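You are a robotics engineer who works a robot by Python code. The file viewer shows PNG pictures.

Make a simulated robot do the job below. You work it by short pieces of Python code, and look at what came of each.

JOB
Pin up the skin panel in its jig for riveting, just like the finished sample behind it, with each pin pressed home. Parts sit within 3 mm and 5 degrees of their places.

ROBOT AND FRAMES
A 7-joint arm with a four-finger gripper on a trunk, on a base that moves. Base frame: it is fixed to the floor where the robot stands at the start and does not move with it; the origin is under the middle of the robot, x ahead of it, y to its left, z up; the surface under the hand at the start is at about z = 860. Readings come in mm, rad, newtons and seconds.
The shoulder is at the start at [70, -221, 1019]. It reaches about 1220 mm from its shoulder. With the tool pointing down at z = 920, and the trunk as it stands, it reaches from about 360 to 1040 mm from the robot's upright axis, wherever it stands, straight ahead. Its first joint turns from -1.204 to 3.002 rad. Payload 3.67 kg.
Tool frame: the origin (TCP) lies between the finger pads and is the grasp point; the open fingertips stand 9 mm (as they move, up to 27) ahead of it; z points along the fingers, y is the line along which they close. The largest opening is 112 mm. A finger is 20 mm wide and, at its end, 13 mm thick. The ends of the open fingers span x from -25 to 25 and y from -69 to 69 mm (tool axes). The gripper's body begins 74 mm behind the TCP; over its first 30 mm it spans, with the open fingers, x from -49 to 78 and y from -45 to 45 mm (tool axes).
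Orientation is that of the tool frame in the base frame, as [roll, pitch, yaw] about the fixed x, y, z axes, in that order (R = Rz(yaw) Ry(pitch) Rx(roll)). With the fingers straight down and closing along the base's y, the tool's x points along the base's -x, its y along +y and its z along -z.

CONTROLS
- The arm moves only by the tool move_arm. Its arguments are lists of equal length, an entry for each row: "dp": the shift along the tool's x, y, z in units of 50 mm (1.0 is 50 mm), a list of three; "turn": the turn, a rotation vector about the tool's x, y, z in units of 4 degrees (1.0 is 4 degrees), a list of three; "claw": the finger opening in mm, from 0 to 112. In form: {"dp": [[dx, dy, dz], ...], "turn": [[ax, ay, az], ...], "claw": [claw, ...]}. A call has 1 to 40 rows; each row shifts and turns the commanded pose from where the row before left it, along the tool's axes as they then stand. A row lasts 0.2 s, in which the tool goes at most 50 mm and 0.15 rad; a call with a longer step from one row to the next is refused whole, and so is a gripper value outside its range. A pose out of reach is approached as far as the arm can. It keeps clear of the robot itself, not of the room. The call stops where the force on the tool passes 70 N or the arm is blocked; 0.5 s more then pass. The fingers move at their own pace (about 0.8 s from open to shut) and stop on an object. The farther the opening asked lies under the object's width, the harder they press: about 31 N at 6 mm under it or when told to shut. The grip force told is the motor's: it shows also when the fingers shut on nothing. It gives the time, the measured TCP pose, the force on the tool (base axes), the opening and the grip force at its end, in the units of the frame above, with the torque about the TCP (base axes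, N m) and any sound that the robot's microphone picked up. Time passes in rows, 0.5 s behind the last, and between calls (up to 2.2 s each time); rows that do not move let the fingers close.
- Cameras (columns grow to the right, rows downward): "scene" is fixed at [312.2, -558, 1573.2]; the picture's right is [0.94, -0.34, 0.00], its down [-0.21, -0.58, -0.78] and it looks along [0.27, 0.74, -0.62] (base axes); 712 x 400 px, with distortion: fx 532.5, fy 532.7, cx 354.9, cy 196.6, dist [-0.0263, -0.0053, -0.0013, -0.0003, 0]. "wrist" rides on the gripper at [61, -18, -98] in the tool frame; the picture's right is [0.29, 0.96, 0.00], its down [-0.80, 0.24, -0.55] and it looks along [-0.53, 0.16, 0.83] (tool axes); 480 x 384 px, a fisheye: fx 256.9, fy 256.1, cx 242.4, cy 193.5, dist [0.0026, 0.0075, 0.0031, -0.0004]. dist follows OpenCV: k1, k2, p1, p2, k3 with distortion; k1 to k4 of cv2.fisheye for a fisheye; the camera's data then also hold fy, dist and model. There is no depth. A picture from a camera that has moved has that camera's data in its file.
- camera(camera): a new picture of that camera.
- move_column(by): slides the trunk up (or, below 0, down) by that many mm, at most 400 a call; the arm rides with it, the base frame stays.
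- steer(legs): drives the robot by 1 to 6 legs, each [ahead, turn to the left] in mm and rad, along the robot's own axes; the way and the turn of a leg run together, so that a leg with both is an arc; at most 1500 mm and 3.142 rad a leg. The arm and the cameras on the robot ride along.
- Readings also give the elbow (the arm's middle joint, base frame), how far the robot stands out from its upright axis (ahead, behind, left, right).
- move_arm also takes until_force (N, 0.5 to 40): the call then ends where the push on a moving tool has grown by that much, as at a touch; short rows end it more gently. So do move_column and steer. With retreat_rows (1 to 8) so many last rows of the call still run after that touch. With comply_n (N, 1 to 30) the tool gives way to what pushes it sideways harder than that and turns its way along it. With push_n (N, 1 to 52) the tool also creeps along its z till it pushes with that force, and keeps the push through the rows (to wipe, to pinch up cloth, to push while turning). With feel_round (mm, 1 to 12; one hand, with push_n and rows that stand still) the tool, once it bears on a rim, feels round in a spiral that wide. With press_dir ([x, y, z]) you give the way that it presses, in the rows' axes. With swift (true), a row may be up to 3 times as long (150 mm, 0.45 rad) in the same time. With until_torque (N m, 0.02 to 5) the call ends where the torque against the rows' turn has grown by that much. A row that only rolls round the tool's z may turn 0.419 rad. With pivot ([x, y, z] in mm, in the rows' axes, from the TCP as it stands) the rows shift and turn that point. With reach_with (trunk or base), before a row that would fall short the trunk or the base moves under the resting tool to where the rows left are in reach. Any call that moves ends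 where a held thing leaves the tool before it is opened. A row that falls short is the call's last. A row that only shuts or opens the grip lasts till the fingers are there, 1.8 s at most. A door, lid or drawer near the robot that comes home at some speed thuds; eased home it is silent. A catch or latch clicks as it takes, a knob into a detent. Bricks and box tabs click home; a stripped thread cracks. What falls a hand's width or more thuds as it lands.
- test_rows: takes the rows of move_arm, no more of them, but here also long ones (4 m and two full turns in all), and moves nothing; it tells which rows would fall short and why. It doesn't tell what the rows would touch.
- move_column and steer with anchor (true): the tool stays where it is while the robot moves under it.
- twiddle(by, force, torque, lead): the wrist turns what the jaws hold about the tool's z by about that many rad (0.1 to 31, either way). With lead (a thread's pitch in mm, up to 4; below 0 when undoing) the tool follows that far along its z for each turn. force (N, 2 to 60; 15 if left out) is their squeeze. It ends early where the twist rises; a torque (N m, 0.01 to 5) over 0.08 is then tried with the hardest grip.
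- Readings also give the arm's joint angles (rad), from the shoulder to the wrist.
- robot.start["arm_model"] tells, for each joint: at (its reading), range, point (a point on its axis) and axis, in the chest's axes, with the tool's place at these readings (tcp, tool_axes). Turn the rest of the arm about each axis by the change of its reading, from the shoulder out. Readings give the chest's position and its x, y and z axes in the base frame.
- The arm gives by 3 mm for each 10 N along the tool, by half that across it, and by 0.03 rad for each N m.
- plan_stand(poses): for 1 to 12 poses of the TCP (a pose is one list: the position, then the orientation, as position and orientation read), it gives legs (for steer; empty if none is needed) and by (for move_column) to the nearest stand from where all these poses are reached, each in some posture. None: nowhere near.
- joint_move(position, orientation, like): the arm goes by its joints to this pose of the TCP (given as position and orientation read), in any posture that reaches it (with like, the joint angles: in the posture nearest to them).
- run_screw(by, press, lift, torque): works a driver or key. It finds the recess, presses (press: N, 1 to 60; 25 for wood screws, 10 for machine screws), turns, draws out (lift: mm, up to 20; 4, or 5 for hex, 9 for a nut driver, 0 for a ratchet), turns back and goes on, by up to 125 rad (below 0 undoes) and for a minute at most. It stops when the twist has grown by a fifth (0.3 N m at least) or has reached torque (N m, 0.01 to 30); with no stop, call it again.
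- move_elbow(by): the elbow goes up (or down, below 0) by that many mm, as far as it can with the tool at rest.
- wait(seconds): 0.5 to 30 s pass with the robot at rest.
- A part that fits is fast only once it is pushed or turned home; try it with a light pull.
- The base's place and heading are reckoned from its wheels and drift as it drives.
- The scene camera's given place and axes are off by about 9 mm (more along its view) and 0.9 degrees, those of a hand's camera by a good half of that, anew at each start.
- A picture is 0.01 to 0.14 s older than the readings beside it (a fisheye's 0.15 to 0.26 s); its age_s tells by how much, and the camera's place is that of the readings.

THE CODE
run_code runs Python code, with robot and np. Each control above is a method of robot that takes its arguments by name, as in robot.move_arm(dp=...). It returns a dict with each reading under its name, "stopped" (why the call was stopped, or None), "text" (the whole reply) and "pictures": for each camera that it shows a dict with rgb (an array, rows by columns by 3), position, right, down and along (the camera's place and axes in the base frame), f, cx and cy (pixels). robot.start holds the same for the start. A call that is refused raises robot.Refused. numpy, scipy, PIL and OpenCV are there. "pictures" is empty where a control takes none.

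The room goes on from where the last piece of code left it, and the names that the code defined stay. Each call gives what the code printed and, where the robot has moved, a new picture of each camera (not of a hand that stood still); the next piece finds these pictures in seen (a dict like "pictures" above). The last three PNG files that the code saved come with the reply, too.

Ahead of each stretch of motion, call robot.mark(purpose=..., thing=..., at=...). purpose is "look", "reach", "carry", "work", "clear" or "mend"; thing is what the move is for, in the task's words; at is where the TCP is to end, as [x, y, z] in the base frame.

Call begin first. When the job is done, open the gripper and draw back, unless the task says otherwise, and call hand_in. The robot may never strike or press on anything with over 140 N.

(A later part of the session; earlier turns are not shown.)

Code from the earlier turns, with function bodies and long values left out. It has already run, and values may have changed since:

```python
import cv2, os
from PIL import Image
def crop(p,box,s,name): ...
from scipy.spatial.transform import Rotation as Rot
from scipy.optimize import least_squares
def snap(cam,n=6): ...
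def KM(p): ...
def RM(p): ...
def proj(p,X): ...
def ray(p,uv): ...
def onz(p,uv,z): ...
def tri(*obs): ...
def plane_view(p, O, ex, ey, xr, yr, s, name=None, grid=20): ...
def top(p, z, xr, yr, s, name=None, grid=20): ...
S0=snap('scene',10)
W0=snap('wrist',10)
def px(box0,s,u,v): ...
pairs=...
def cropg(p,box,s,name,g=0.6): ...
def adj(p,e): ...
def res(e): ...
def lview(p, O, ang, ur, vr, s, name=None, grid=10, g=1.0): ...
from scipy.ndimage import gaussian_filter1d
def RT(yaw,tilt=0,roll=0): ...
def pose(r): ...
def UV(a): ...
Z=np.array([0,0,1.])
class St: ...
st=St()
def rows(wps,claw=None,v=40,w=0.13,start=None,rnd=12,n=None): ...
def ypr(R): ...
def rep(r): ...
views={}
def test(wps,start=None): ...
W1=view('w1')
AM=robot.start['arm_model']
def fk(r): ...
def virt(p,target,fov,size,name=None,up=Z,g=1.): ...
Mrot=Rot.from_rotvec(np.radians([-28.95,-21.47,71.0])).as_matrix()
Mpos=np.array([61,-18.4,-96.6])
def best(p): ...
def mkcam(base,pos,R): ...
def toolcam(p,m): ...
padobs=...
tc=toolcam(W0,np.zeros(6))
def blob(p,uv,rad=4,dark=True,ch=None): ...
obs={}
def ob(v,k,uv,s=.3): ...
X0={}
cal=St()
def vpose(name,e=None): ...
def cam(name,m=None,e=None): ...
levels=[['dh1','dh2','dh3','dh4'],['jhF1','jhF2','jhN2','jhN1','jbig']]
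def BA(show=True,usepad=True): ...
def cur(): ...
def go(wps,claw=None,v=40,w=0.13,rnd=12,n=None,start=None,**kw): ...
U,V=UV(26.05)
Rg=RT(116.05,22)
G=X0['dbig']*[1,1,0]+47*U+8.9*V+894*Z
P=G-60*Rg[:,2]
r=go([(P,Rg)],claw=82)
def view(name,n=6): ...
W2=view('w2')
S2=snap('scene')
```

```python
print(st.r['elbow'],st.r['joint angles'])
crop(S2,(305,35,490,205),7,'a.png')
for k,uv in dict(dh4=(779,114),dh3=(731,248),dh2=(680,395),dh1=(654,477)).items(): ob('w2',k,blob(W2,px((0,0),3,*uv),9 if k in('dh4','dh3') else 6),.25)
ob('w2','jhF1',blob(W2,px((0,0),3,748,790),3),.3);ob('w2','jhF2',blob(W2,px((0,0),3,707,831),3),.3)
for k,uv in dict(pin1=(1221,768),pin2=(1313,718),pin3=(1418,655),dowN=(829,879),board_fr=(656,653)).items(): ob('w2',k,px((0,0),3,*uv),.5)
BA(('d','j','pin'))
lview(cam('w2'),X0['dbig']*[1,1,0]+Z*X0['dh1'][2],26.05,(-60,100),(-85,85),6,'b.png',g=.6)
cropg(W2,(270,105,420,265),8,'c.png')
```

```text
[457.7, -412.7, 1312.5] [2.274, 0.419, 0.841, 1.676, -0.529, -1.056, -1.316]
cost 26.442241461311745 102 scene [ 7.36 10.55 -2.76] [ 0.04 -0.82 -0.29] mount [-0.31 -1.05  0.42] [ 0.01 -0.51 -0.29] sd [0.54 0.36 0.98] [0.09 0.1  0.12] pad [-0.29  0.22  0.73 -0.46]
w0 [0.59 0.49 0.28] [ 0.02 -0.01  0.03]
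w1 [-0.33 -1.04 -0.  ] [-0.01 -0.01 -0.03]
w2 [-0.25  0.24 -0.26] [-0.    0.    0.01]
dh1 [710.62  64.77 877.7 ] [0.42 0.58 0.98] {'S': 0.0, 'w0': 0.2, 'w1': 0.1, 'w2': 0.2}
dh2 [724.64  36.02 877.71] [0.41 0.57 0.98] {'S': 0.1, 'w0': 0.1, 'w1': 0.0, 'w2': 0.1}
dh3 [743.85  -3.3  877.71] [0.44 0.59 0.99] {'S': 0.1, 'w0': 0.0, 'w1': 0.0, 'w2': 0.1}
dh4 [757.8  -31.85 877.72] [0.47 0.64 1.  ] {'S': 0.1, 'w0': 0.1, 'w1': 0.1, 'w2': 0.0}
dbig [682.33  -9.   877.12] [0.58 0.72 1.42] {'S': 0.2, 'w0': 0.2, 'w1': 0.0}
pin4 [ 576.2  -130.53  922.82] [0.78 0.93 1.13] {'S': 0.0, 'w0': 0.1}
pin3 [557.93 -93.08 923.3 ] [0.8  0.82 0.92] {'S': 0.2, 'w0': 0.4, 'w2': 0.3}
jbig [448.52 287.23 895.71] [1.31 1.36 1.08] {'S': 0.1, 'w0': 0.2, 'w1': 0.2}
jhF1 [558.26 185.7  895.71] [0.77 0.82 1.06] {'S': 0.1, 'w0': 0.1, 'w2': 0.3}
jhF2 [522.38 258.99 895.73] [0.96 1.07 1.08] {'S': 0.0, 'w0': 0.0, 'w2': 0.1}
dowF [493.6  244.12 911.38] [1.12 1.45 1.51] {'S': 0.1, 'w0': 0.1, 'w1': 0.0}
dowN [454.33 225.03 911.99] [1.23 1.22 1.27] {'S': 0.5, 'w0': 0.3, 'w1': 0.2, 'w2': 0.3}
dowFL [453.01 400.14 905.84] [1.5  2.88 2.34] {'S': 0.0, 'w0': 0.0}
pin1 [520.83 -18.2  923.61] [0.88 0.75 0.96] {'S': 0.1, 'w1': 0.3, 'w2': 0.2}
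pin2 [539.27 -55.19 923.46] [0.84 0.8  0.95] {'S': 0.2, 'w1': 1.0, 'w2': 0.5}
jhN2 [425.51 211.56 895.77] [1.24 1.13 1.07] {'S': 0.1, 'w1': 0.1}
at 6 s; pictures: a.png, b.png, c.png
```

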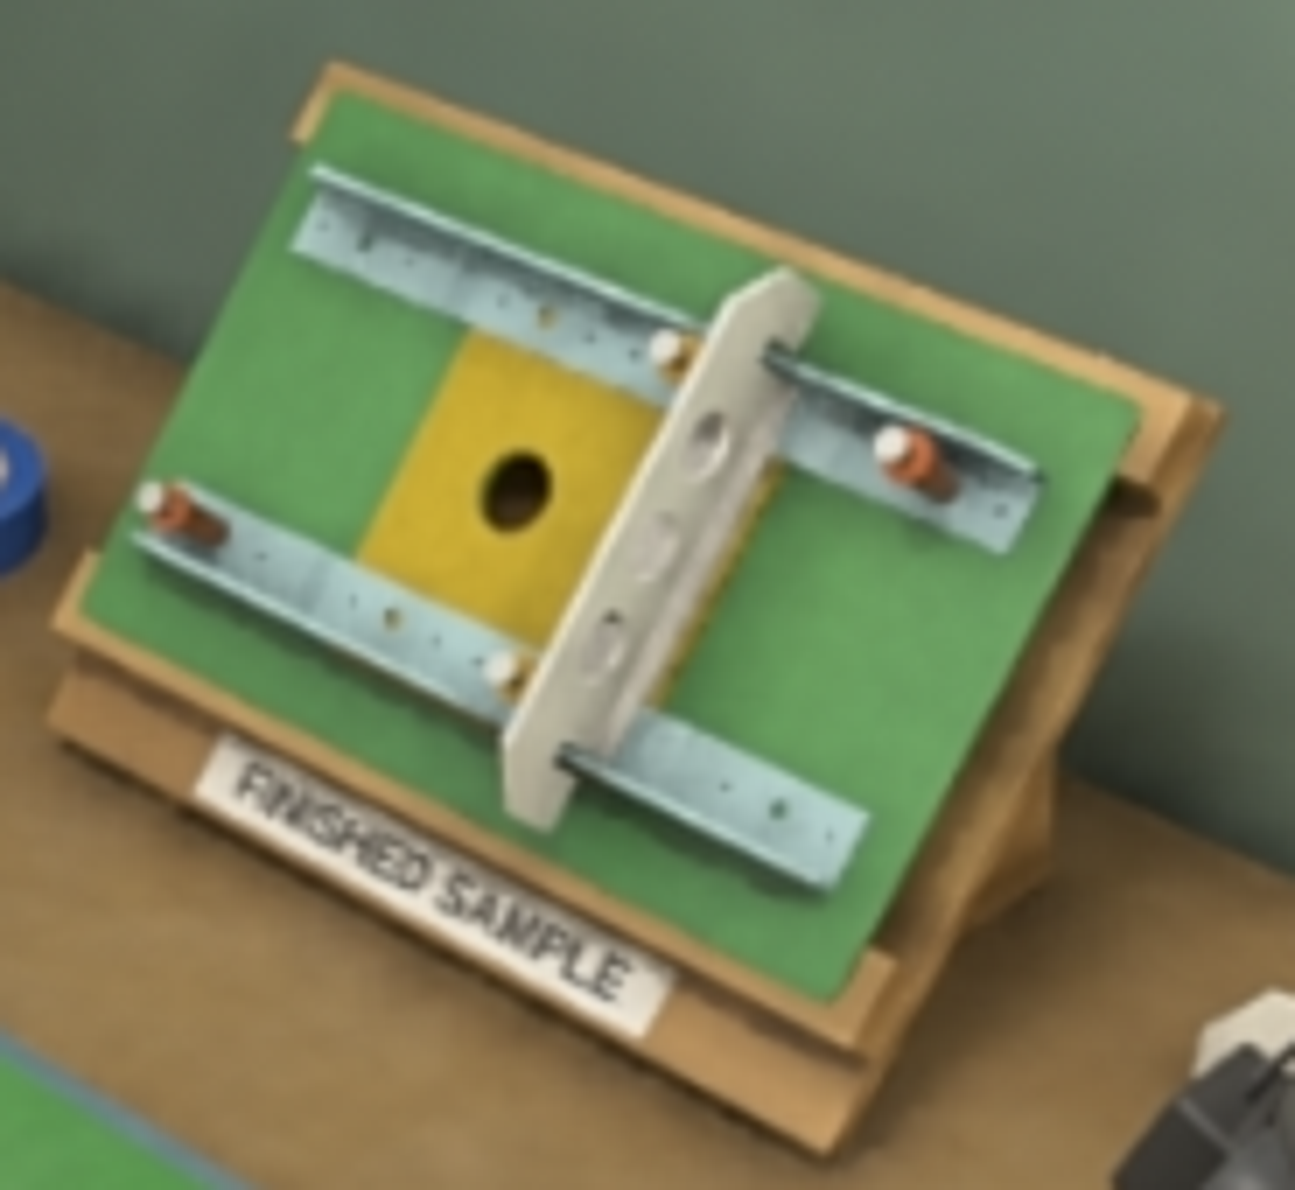

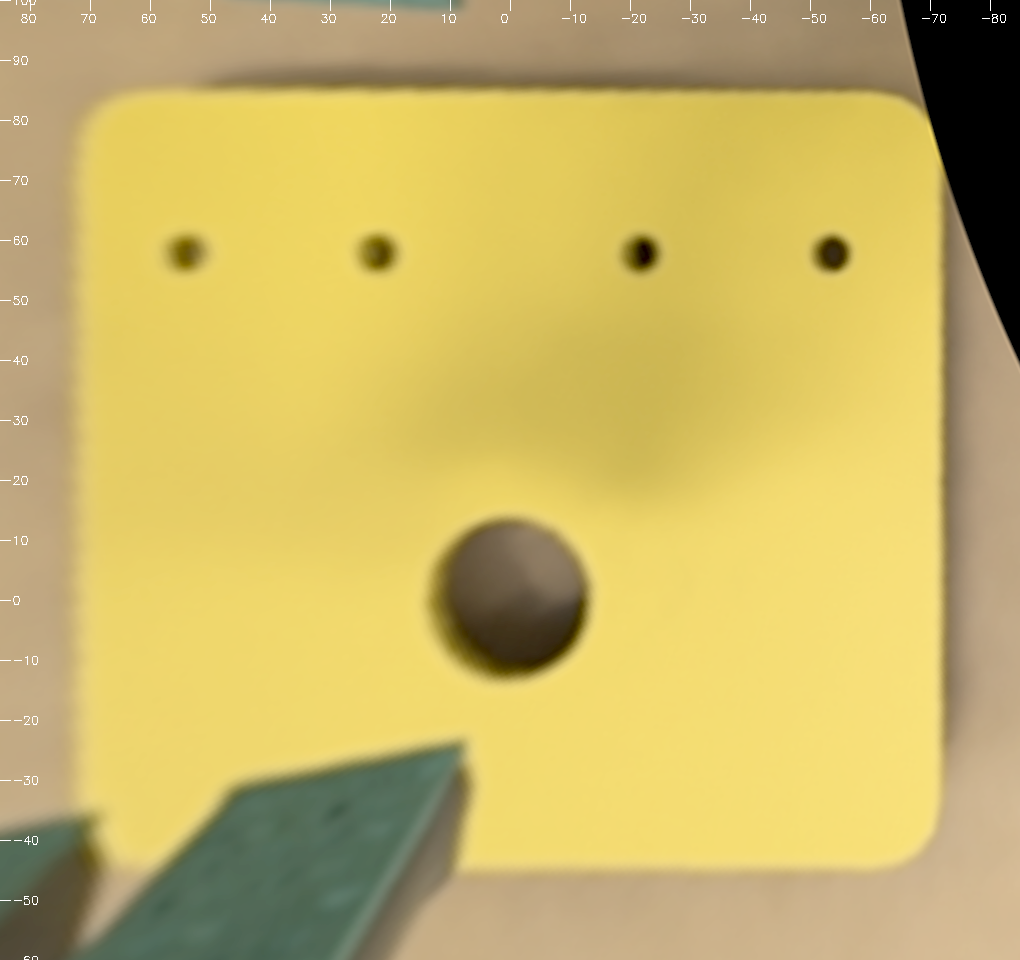

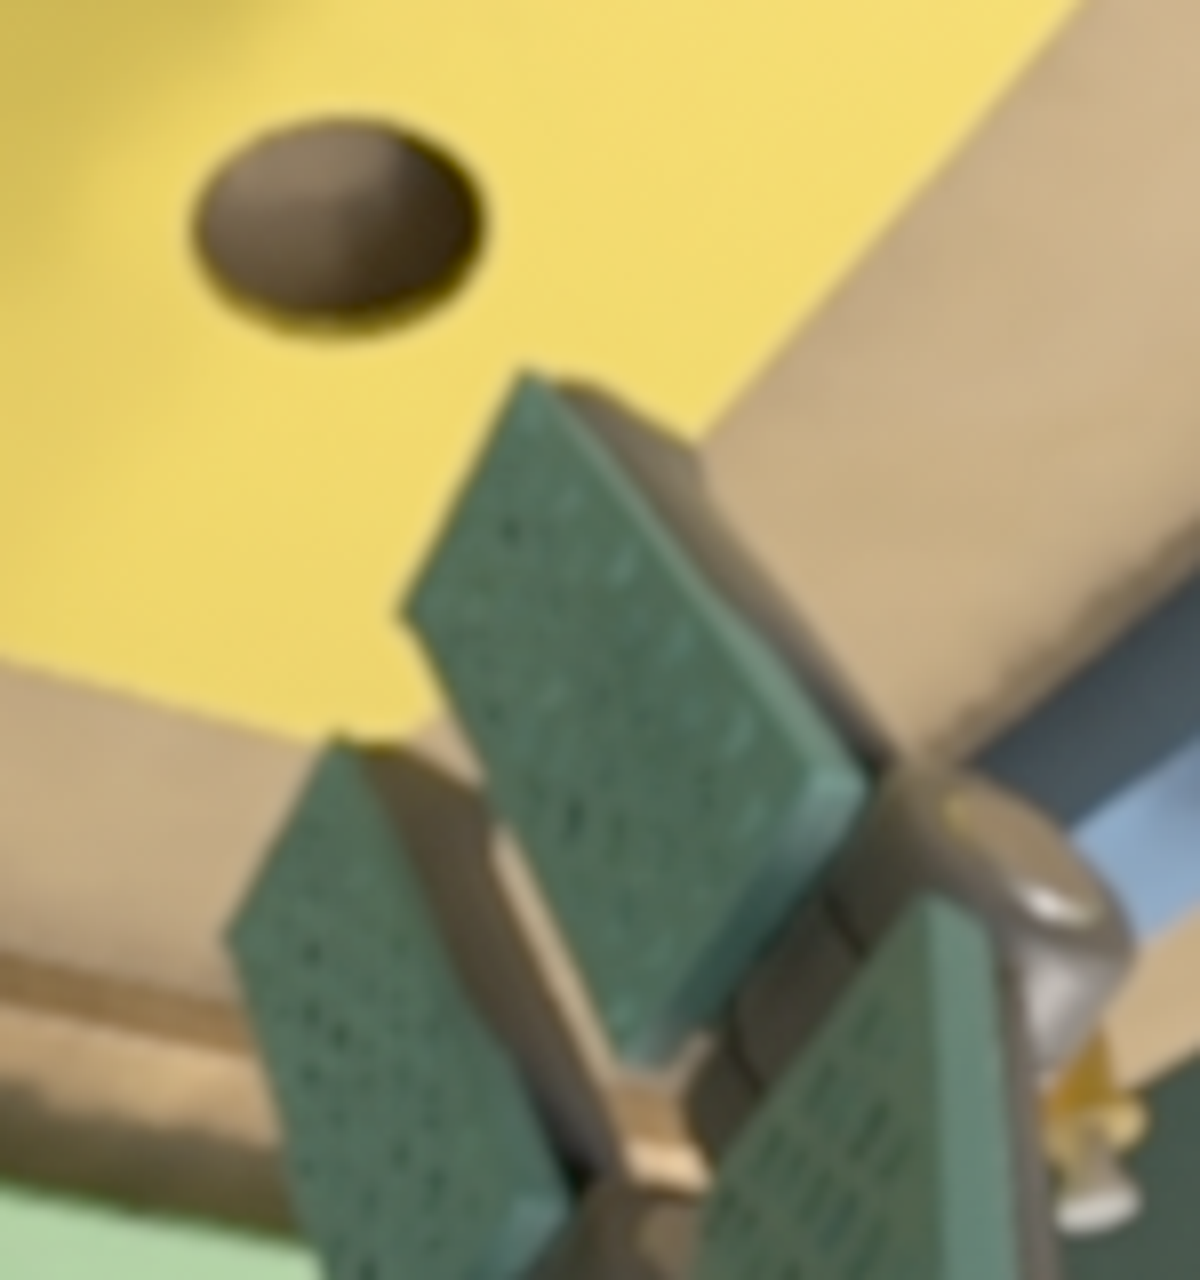

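```python
def onplane(p,uv,n,d):
    r=ray(p,uv);n=np.array(n,float);t=(d-p['position']@n)/(r@n);return np.squeeze(p['position']+r*t[:,None])
tc=toolcam(W2,cal.m)
R_=[px((270,105),8,*a) for a in [(527,367),(397,613),(337,732),(225,938)]]
L_=[px((0,0),3,*a) for a in [(524,311),(510,406),(494,477),(483,563)]]
print(onplane(tc,R_,[0,1,0],41.6));print(onplane(tc,L_,[0,1,0],-41.6))
print('back',onplane(tc,[px((270,105),8,590,380),px((270,105),8,700,452),px((0,0),3,447,300),px((0,0),3,500,298)],[1,0,0],24.5))
# side view of the fingers in the plane x=24.5 of the tool
im=plane_view(tc,[24.5,0,0],[0,1,0],[0,0,1],(-70,70),(-30,40),9);Image.fromarray((255*(im/255.)**.6).astype(np.uint8)).save('a.png')
def circ(p,C,r0,z,dr=3,ch=0,sign=1):
    an=np.radians(np.arange(0,360,6));rr=np.arange(r0-dr,r0+dr,.05)
    X=np.stack([C[0]+np.outer(np.cos(an),rr),C[1]+np.outer(np.sin(an),rr),np.full((len(an),len(rr)),z)],-1)
    u=proj(p,X).astype(np.float32);g=cv2.remap(p['rgb'][...,ch].astype(np.float32),u[...,0],u[...,1],cv2.INTER_CUBIC)*sign
    e=[]
    for a,row in zip(an,g):
        hi=row[-10:].mean();lo=row.min();i=np.where(row<(hi+lo)/2)[0].max();e.append([C[0]+rr[i]*np.cos(a),C[1]+rr[i]*np.sin(a)])
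    e=np.array(e);s=least_squares(lambda x:np.hypot(*(e-x[:2]).T)-x[2],[C[0],C[1],r0],loss='soft_l1',f_scale=.1)
    return s.x,s.fun.std()
for v in ('w0','w1','w2'): print(v,circ(cam(v),X0['dbig'],13.5,877.7))
print(vpose('w2')[0],st.cmd[0])
```

```text
[[ 24.84  41.6   20.55]
 [  4.81  41.6   21.08]
 [ -5.31  41.6   20.63]
 [-25.07  41.6   20.42]]
[[ 24.85 -41.6   19.  ]
 [  6.63 -41.6   23.11]
 [ -5.65 -41.6   19.76]
 [-25.5  -41.6   21.74]]
back [[ 24.5   48.11  23.87]
 [ 24.5   54.46  17.31]
 [ 24.5  -53.62  16.86]
 [ 24.5  -46.95  24.11]]
w0 (array([682.31,  -8.78,  13.16]), np.float64(0.08399530534856625))
w1 (array([682.44,  -8.95,  13.36]), np.float64(0.09802409404288495))
w2 (array([682.62,  -8.83,  13.32]), np.float64(0.10977369617467524))
[729.31  -0.4  950.27] [729.91  -0.65 949.63]
at 6 s; pictures: a.png
```

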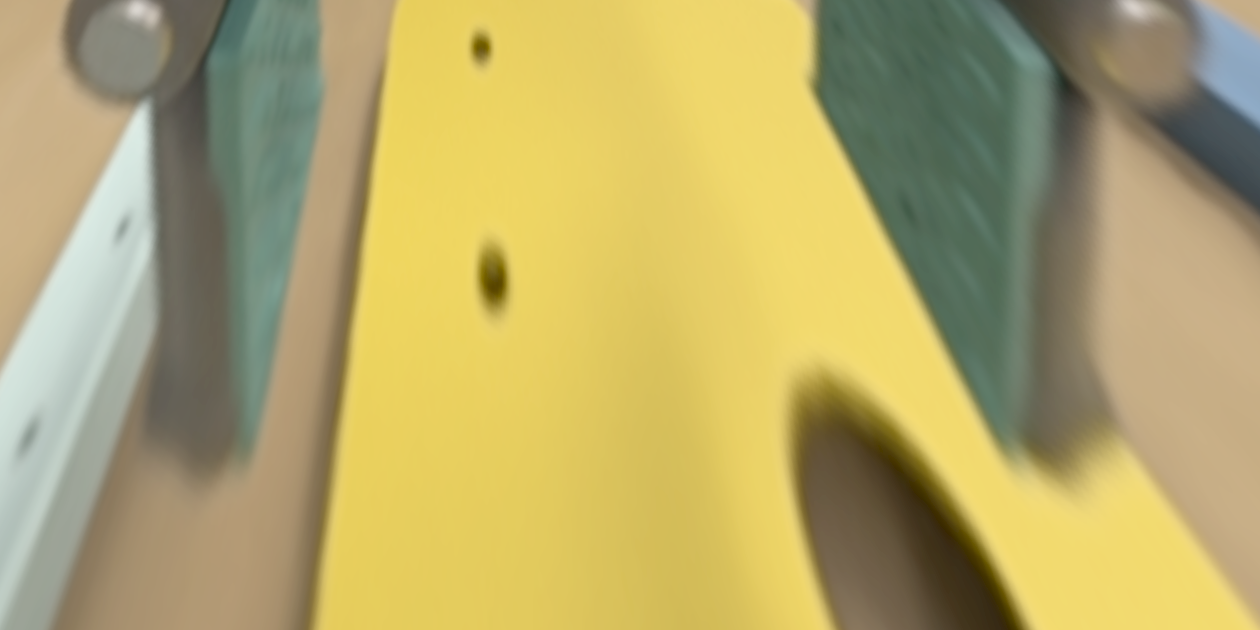

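```python
print('nail far',onplane(tc,[px((270,105),8,405,745),px((270,105),8,492,805)],[1,0,0],-5.2))
Hc=np.array([682.6,-8.85,0])
Rg=RT(116.05,24); G=Hc+47.4*U+7.15*V+897*Z
P=G-19*Rg[:,2]
st.cmd=((st.cmd[0]+vpose('w2')[0])/2,st.cmd[1])
robot.mark(purpose='reach',thing='yellow doubler plate',at=G.tolist())
r=go([(P,Rg)],v=20)
W3=view('w3'); 
for k in ('dh1','dh2','dh3'):
    u=proj(cam('w3'),X0[k]); b=blob(W3,u,{'dh1':6,'dh2':8,'dh3':11}[k]); print(k,u,b); ob('w3',k,b,.3)
c,sd=circ(cam('w3'),Hc,13.3,877.7,dr=2);print(c,sd)
t,R=vpose('w3'); print('hole in tool',R.T@(np.r_[c[:2],876.2]-t))
cropg(W3,(130,20,400,240),5,'a.png',.7)
```

```text
nail far [[-5.2  47.36 21.26]
 [-5.2  53.28 16.26]]
pos [728.1  10.7 913.2] ytr [116.23  24.29   0.21] F [-0.2, 0.1, 0.2] T [-0.02, 0.0, 0.01] w 81.9 g 0.0 stop None
    joints allow a turn about the tool's z of: [3.84, -1.92]
   est [727.65  10.86 914.36] [116.33  24.25   0.22] minus aim [ 2.21 -0.58  0.  ] [ 0.31 -0.07  0.19]
w3 best [727.81  10.53 914.29] [116.33  24.28   0.21] read [728.1  10.7 913.2] fk [727.2   11.03 915.51] cam [728.13   9.85 914.16]
dh1 [217.45 184.35] [217.11 183.07]
dh2 [227.61 156.98] [227.32 155.09]
dh3 [248.47 102.62] [248.17  99.96]
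[683.3   -9.35  13.6 ] 0.869193435526781
hole in tool [13.91 48.84 35.34]
at 7 s; pictures: scene, wrist, a.png
```

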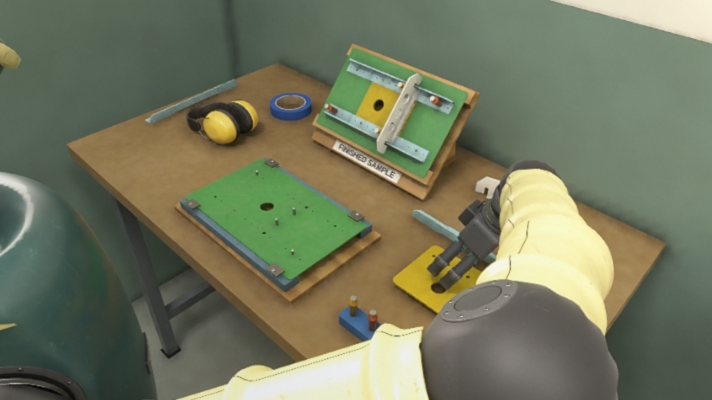

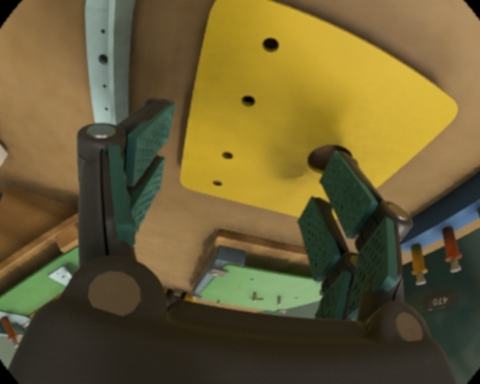

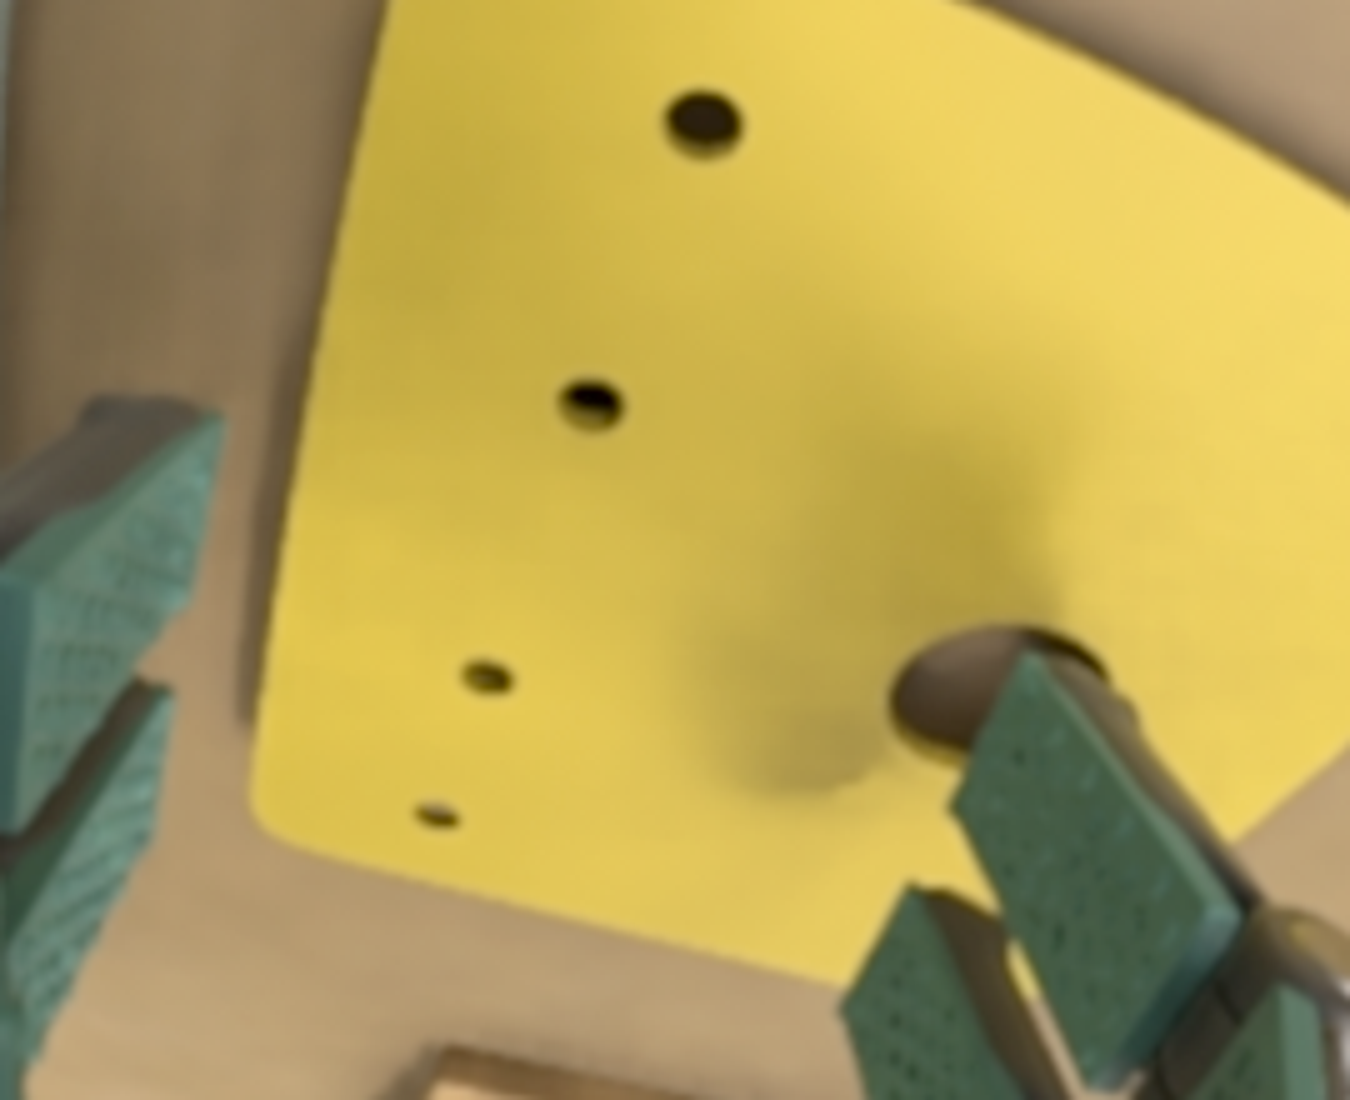

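```python
def edgepts(p,X,N,half=3.,chan=None,sign=0):
    # X model edge points, N outward directions (3D); returns image points found and image normals
    u=proj(p,X);T=np.cross(N,Z) if N.ndim==2 else None
    t=proj(p,X+T*.2)-u;t/=np.linalg.norm(t,axis=1)[:,None];n=np.c_[-t[:,1],t[:,0]]
    n*=np.sign(np.sum(n*(proj(p,X+N*.2)-u),1))[:,None]
    s=np.arange(-half-1,half+1.01,.1);Q=(u[:,None]+s[None,:,None]*n[:,None]).astype(np.float32)
    g=(p['rgb'].astype(np.float32)@np.array(chan if chan is not None else [.33,.33,.33],np.float32))
    val=cv2.remap(g,Q[...,0],Q[...,1],cv2.INTER_CUBIC);d=gaussian_filter1d(val,5,axis=1,order=1)*10
    d=np.abs(d) if sign==0 else d*sign; d[:,:10]=0;d[:,-10:]=0
    i=d.argmax(1);mx=d.max(1);off=[]
    for row,j,m in zip(d,i,mx):
        w=np.clip(row-.6*m,0,None)*(abs(np.arange(len(s))-j)<15);off.append((w*s).sum()/(w.sum()+1e-9))
    return u+np.array(off)[:,None]*n,n,mx
def line(a,b,nrm,k=20): 
    return np.linspace(a,b,k).astype(float),np.tile(np.array(nrm,float),(k,1))
def ring(c,r,k=24):
    a=np.linspace(0,2*np.pi,k,endpoint=False);d=np.c_[np.cos(a),np.sin(a),0*a];return np.array(c,float)+r*d,-d
def cat(L): return np.vstack([a for a,b in L]),np.vstack([b for a,b in L])
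def dmodel(q=(85,45,72,58,22,54,13.3,3.1)):
    a,b,c,d,e,f,g,h=q
    return cat([line([a,-58,0],[a,58,0],[1,0,0]),line([-b,-58,0],[-b,58,0],[-1,0,0]),line([-32,c,0],[72,c,0],[0,1,0]),line([-32,-c,0],[72,-c,0],[0,-1,0]),ring([0,0,0],g,40)]+[ring([d,y,0],h,12) for y in(-f,-e,e,f)])
def T6(x,X): return Rot.from_euler('xyz',x[3:6],degrees=True).apply(X)+x[:3]
def yellow_ok(p,u,n):
    a=p['rgb'].astype(np.float32);q=(u-3*n).astype(np.float32);c=cv2.remap(a,q[None,:,0],q[None,:,1],cv2.INTER_LINEAR)[0]
    q=(u+3*n).astype(np.float32);d=cv2.remap(a,q[None,:,0],q[None,:,1],cv2.INTER_LINEAR)[0]
    return (c[:,0]>110)&(c[:,2]<.45*c[:,0])&(c[:,1]>.7*c[:,0])&(u.min(1)>4)&(d.sum(1)>10)
def fitD(p,x,q,free=[0,1,2,5],half=4):
    x=np.array(x,float);X,N=dmodel(q)
    for it in range(3):
        u,n,m=edgepts(p,T6(x,X),T6(np.r_[0,0,0,x[3:]],N),half if it==0 else 2.5,[.5,.5,0],-1);ok=(m>5)&yellow_ok(p,u,n)
        def f(y):
            z=x.copy();z[free]=y;return np.sum((proj(p,T6(z,X))-u)*n,1)[ok]
        s=least_squares(f,x[free],loss='soft_l1',f_scale=.2);x[free]=s.x
    return x,np.median(abs(s.fun)),ok.sum()
xD=np.array([682.6,-8.85,877.7,0,0,26.05]);qD=np.array((85,45,72,58,22,54,13.3,3.1))
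for it in range(2):
    E=[]
    for v in('w0','w1','w2'):
        X,N=dmodel(qD);p=cam(v);u,n,m=edgepts(p,T6(xD,X),T6(np.r_[0,0,0,xD[3:]],N),2.5,[.5,.5,0],-1);E.append((p,u,n,(m>5)&yellow_ok(p,u,n)))
    def f(y):
        x=xD.copy();x[[0,1,2,5]]=y[:4];X,_=dmodel(y[4:]);return np.concatenate([np.sum((proj(p,T6(x,X))-u)*n,1)[ok] for p,u,n,ok in E])
    s=least_squares(f,np.r_[xD[[0,1,2,5]],qD],loss='soft_l1',f_scale=.2);xD[[0,1,2,5]]=s.x[:4];qD=s.x[4:]
print(xD,qD,np.median(abs(s.fun)))
for v in('w0','w1','w2','w3'):
    x,e,n=fitD(cam(v),xD,qD);t,R=vpose(v);print(v,x,e,n,'hole in tool',R.T@(x[:3]-1.5*Z-t)); print('   ',fitD(cam(v),xD,qD,[0,1,2,3,4,5]))
```

```text
[682.44  -8.74 877.63   0.     0.    26.04] [84.76 45.16 71.98 57.61 21.92 53.79 13.35  2.79] 0.1144551012520593
w0 [682.13  -8.7  878.36   0.     0.    25.99] 0.10312047534107938 168 hole in tool [-47.91 -58.97 273.75]
    (array([682.24,  -8.72, 877.68,  -0.25,  -0.44,  25.99]), np.float64(0.10121333865752133), np.int64(168))
w1 [682.5   -8.87 877.77   0.     0.    26.11] 0.09214919279428793 148 hole in tool [ 72.55   8.8  167.84]
    (array([682.48,  -8.78, 877.42,   0.05,  -0.3 ,  26.07]), np.float64(0.07475186026654934), np.int64(148))
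w2 [682.38  -8.65 877.52   0.     0.    26.02] 0.11428021312280078 156 hole in tool [15.46 45.89 73.75]
    (array([682.32,  -8.62, 877.42,   0.12,  -0.11,  25.97]), np.float64(0.1039349490141044), np.int64(156))
w3 [683.01  -8.78 876.41   0.     0.    26.07] 0.28432559056160905 139 hole in tool [13.85 48.85 36.78]
    (array([682.87,  -8.73, 876.23,   0.23,  -0.21,  25.92]), np.float64(0.17037792476773359), np.int64(139))
at 7 s; pictures: none, as the robot has not moved
```

```python
def rel(steps,claw=None,turns=None,**kw):
    c=st.claw if claw is None else claw
    cl=[float(c)]*len(steps) if np.isscalar(c) else [float(a) for a in c]
    r=robot.move_arm(dp=(np.array(steps,float)/50).tolist(),turn=(np.zeros((len(steps),3)) if turns is None else np.array(turns)/4).tolist(),claw=cl,**kw)
    st.r=r;st.claw=cl[-1];rep(r);st.cmd=cur();print('   est',st.cmd[0],ypr(st.cmd[1]));return r
r=rel([[-.6,.75,2.5],[-.55,.7,2.5]]+[[0,0,2.1]]*8,until_force=3)
W4=view('w4')
x,e,n=fitD(cam('w4'),xD,qD,[0,1,2,3,4,5],6);t,R=vpose('w4');print(x,e,n,'hole in tool',R.T@(x[:3]-1.5*Z-t))
cropg(W4,(130,40,400,260),5,'a.png',.7)
```

```text
pos [720.1  19.2 896.3] ytr [116.23  24.29   0.21] F [0.3, 0.4, -0.6] T [-0.01, -0.03, 0.02] w 81.9 g 0.0 stop None
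    joints allow a turn about the tool's z of: [3.84, -2.094]
   est [719.99  19.55 896.3 ] [116.26  24.28   0.19]
w4 best [720.09  19.56 896.84] [116.23  24.25   0.15] read [720.1  19.2 896.3] fk [719.88  19.89 896.29] cam [720.29  19.58 897.93]
[682.41  -6.74 875.88   0.08  -0.13  25.92] 0.18771536020652005 129 hole in tool [15.54 45.46 17.51]
at 10 s; pictures: scene, wrist, a.png
```

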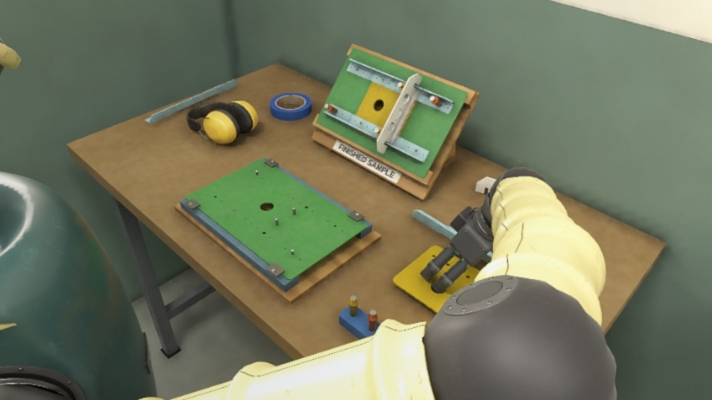

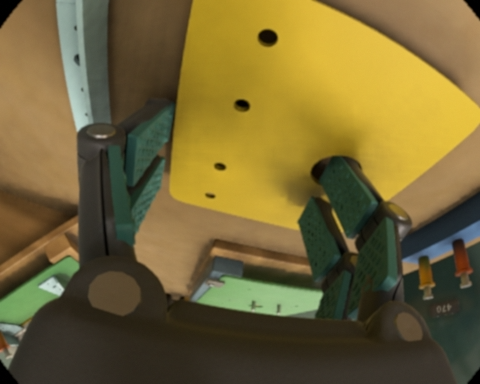

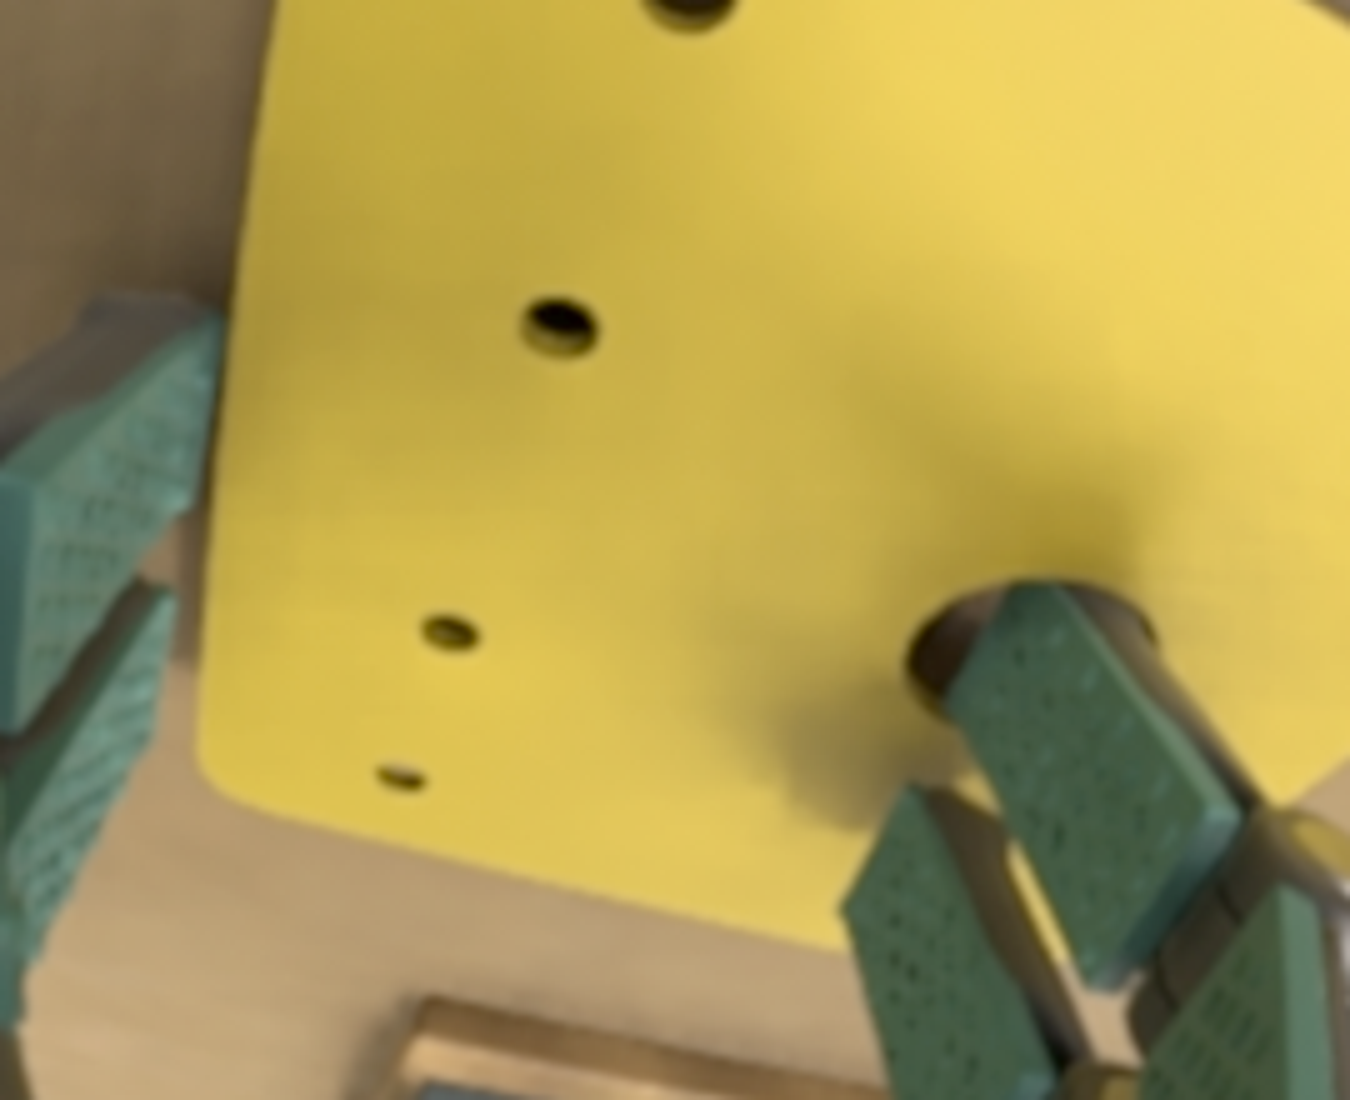

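```python
r=rel([[.15,-.3,1.2],[.15,-.3,1.1],[0,0,0],[0,0,0]],claw=[82,82,70,70])
W5=view('w5')
def inhandD(name):
    t,R=vpose(name)
    x,e,n=fitD(cam(name),st.xD,qD,[0,1,2,3,4,5],6);st.xD=x;print(x,e,n,'hole in tool',R.T@(x[:3]-1.5*Z-t));return x
st.xD=xD.copy();inhandD('w5')
cropg(W5,(130,20,400,240),5,'a.png',.7)
```

```text
pos [721.3  20.  895.2] ytr [116.17  24.06  -0.15] F [1.6, -0.2, 4.3] T [0.02, -0.13, -0.02] w 76.4 g 29.6 stop None
    mean force: [-0.02, -0.74, 3.79]
    joints allow a turn about the tool's z of: [3.84, -2.094]
   est [720.85  20.47 895.09] [116.24  24.09  -0.11]
w5 best [720.57  20.1  895.08] [116.22  24.04  -0.11] read [721.3  20.  895.2] fk [720.39  20.94 894.98] cam [720.03  19.36 895.07]
[682.39  -7.17 876.45  -0.01  -0.04  25.02] 0.16145623724941688 125 hole in tool [15.13 46.27 15.38]
at 11 s; pictures: scene, wrist, a.png
```

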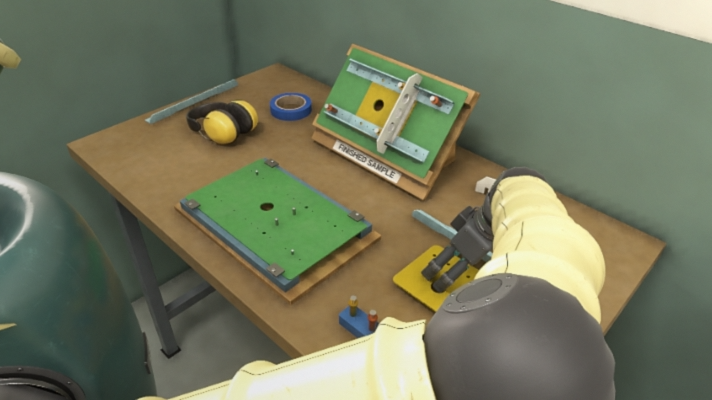

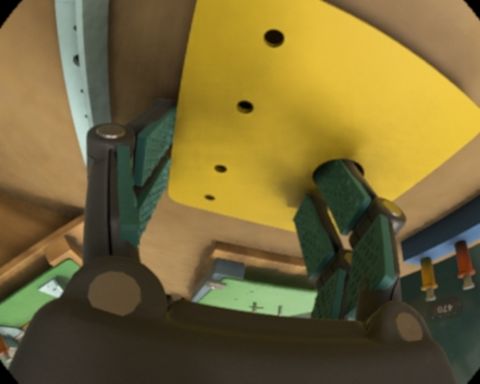

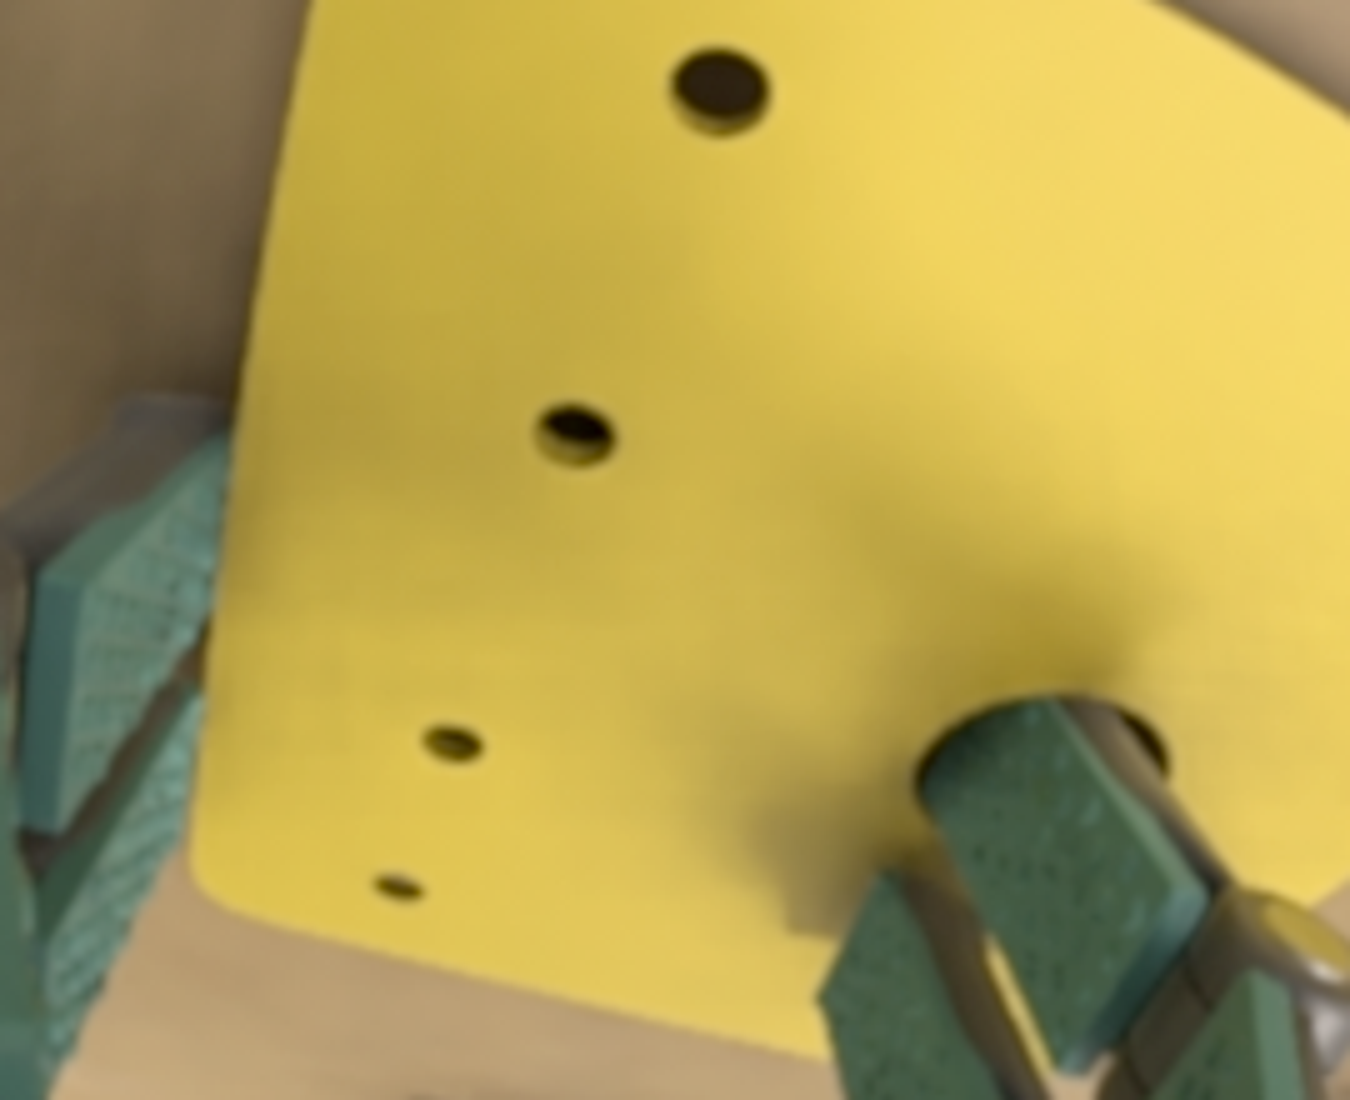

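```python
t,R=st.cmd
robot.mark(purpose='carry',thing='yellow doubler plate',at=[475,248,928])
r=go([(t+25*Z,R)],v=10)
W6=view('w6');st.xD[2]+=25;inhandD('w6')
S6=snap('scene');cropg(S6,(380,200,520,330),8,'a.png',.7)
```

```text
pos [719.2  20.  919.3] ytr [116.23  24.18  -0.03] F [0.1, 0.4, -0.7] T [0.04, -0.08, 0.01] w 75.8 g 29.9 stop None
    joints allow a turn about the tool's z of: [3.665, -2.094]
   est [719.07  20.51 918.75] [116.24  24.2   -0.  ] minus aim [-1.78  0.04 -1.34] [ 0.15 -0.04 -0.05]
w6 best [719.61  20.35 918.78] [116.21  24.19   0.05] read [719.2  20.  919.3] fk [718.93  21.02 918.19] cam [720.7   20.05 918.86]
[681.16  -6.7  899.64   1.22  -0.09  24.88] 0.23772014221859586 128 hole in tool [15.1  46.46 15.8 ]
at 12 s; pictures: scene, wrist, a.png
```

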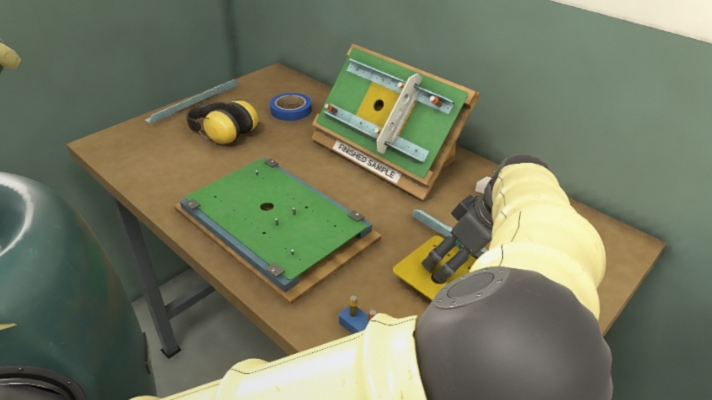

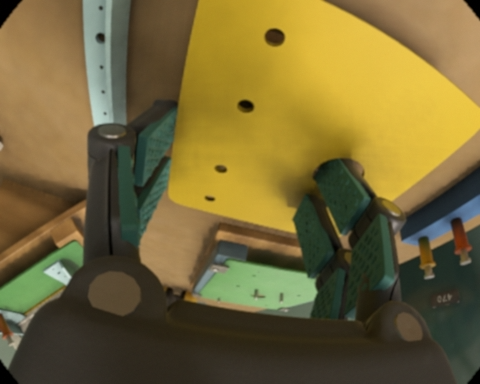

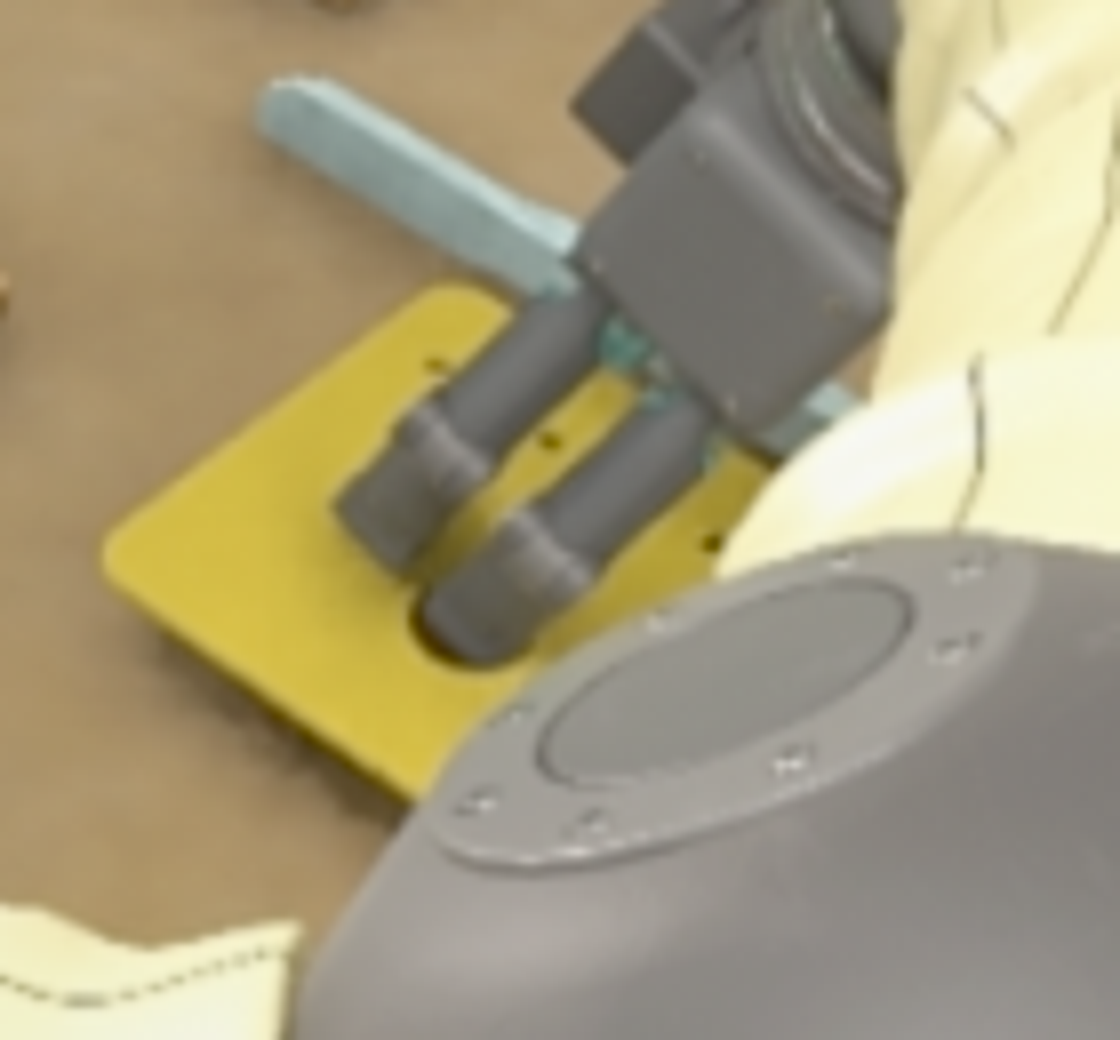

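```python
def grasp_rel(name,x):
    t,R=vpose(name);Ro=Rot.from_euler('xyz',x[3:],degrees=True).as_matrix();return R.T@(x[:3]-t),R.T@Ro
def tool_for(g,pos,yaw,rx=0,ry=0):
    Ro=Rot.from_euler('xyz',[rx,ry,yaw],degrees=True).as_matrix();R=Ro@g[1].T;return np.array(pos)-R@g[0],R
gD=grasp_rel('w6',st.xD)
JA=26.09;U,V=UV(JA);J=np.array([448.5,287.2,895.7])
a=tool_for(gD,J+8*U-155*V+38*Z,JA-90)
m=tool_for(gD,np.array([655,25,930]),5)
print(a[0],m[0])
r=go([m,a],v=30,w=.11,rnd=20)
W7=view('w7');S7=snap('scene')
def pred(name,g):
    t,R=vpose(name);return np.r_[t+R@g[0],Rot.from_matrix(R@g[1]).as_euler('xyz',degrees=True)]
st.xD=pred('w7',gD);print(st.xD);inhandD('w7')
crop(W7,(240,60,480,340),5,'a.png');crop(S7,(160,140,520,340),4,'b.png')
```

```text
[552.09 113.79 952.58] [700.36  37.77 948.88]
pos [551.6 114.4 950. ] ytr [27.31 22.98 -0.32] F [0.2, 0.1, -1.8] T [-0.06, -0.01, 0.01] w 75.8 g 28.3 stop None
    joints allow a turn about the tool's z of: [2.967, -4.189]
   est [551.67 114.02 950.33] [27.31 23.01 -0.28] minus aim [-0.42  0.23 -2.25] [0.19 0.05 0.02]
w7 best [551.42 113.92 950.41] [27.34 22.99 -0.24] read [551.6 114.4 950. ] fk [551.74 113.64 950.66] cam [550.93 113.71 950.56]
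[523.15 151.67 931.64   0.02   0.14 -63.87]
[523.01 151.78 931.61   0.26  -0.16 -63.88] 0.3722218006365615 116 hole in tool [15.15 46.61 15.81]
at 16 s; pictures: scene, wrist, a.png, b.png
```

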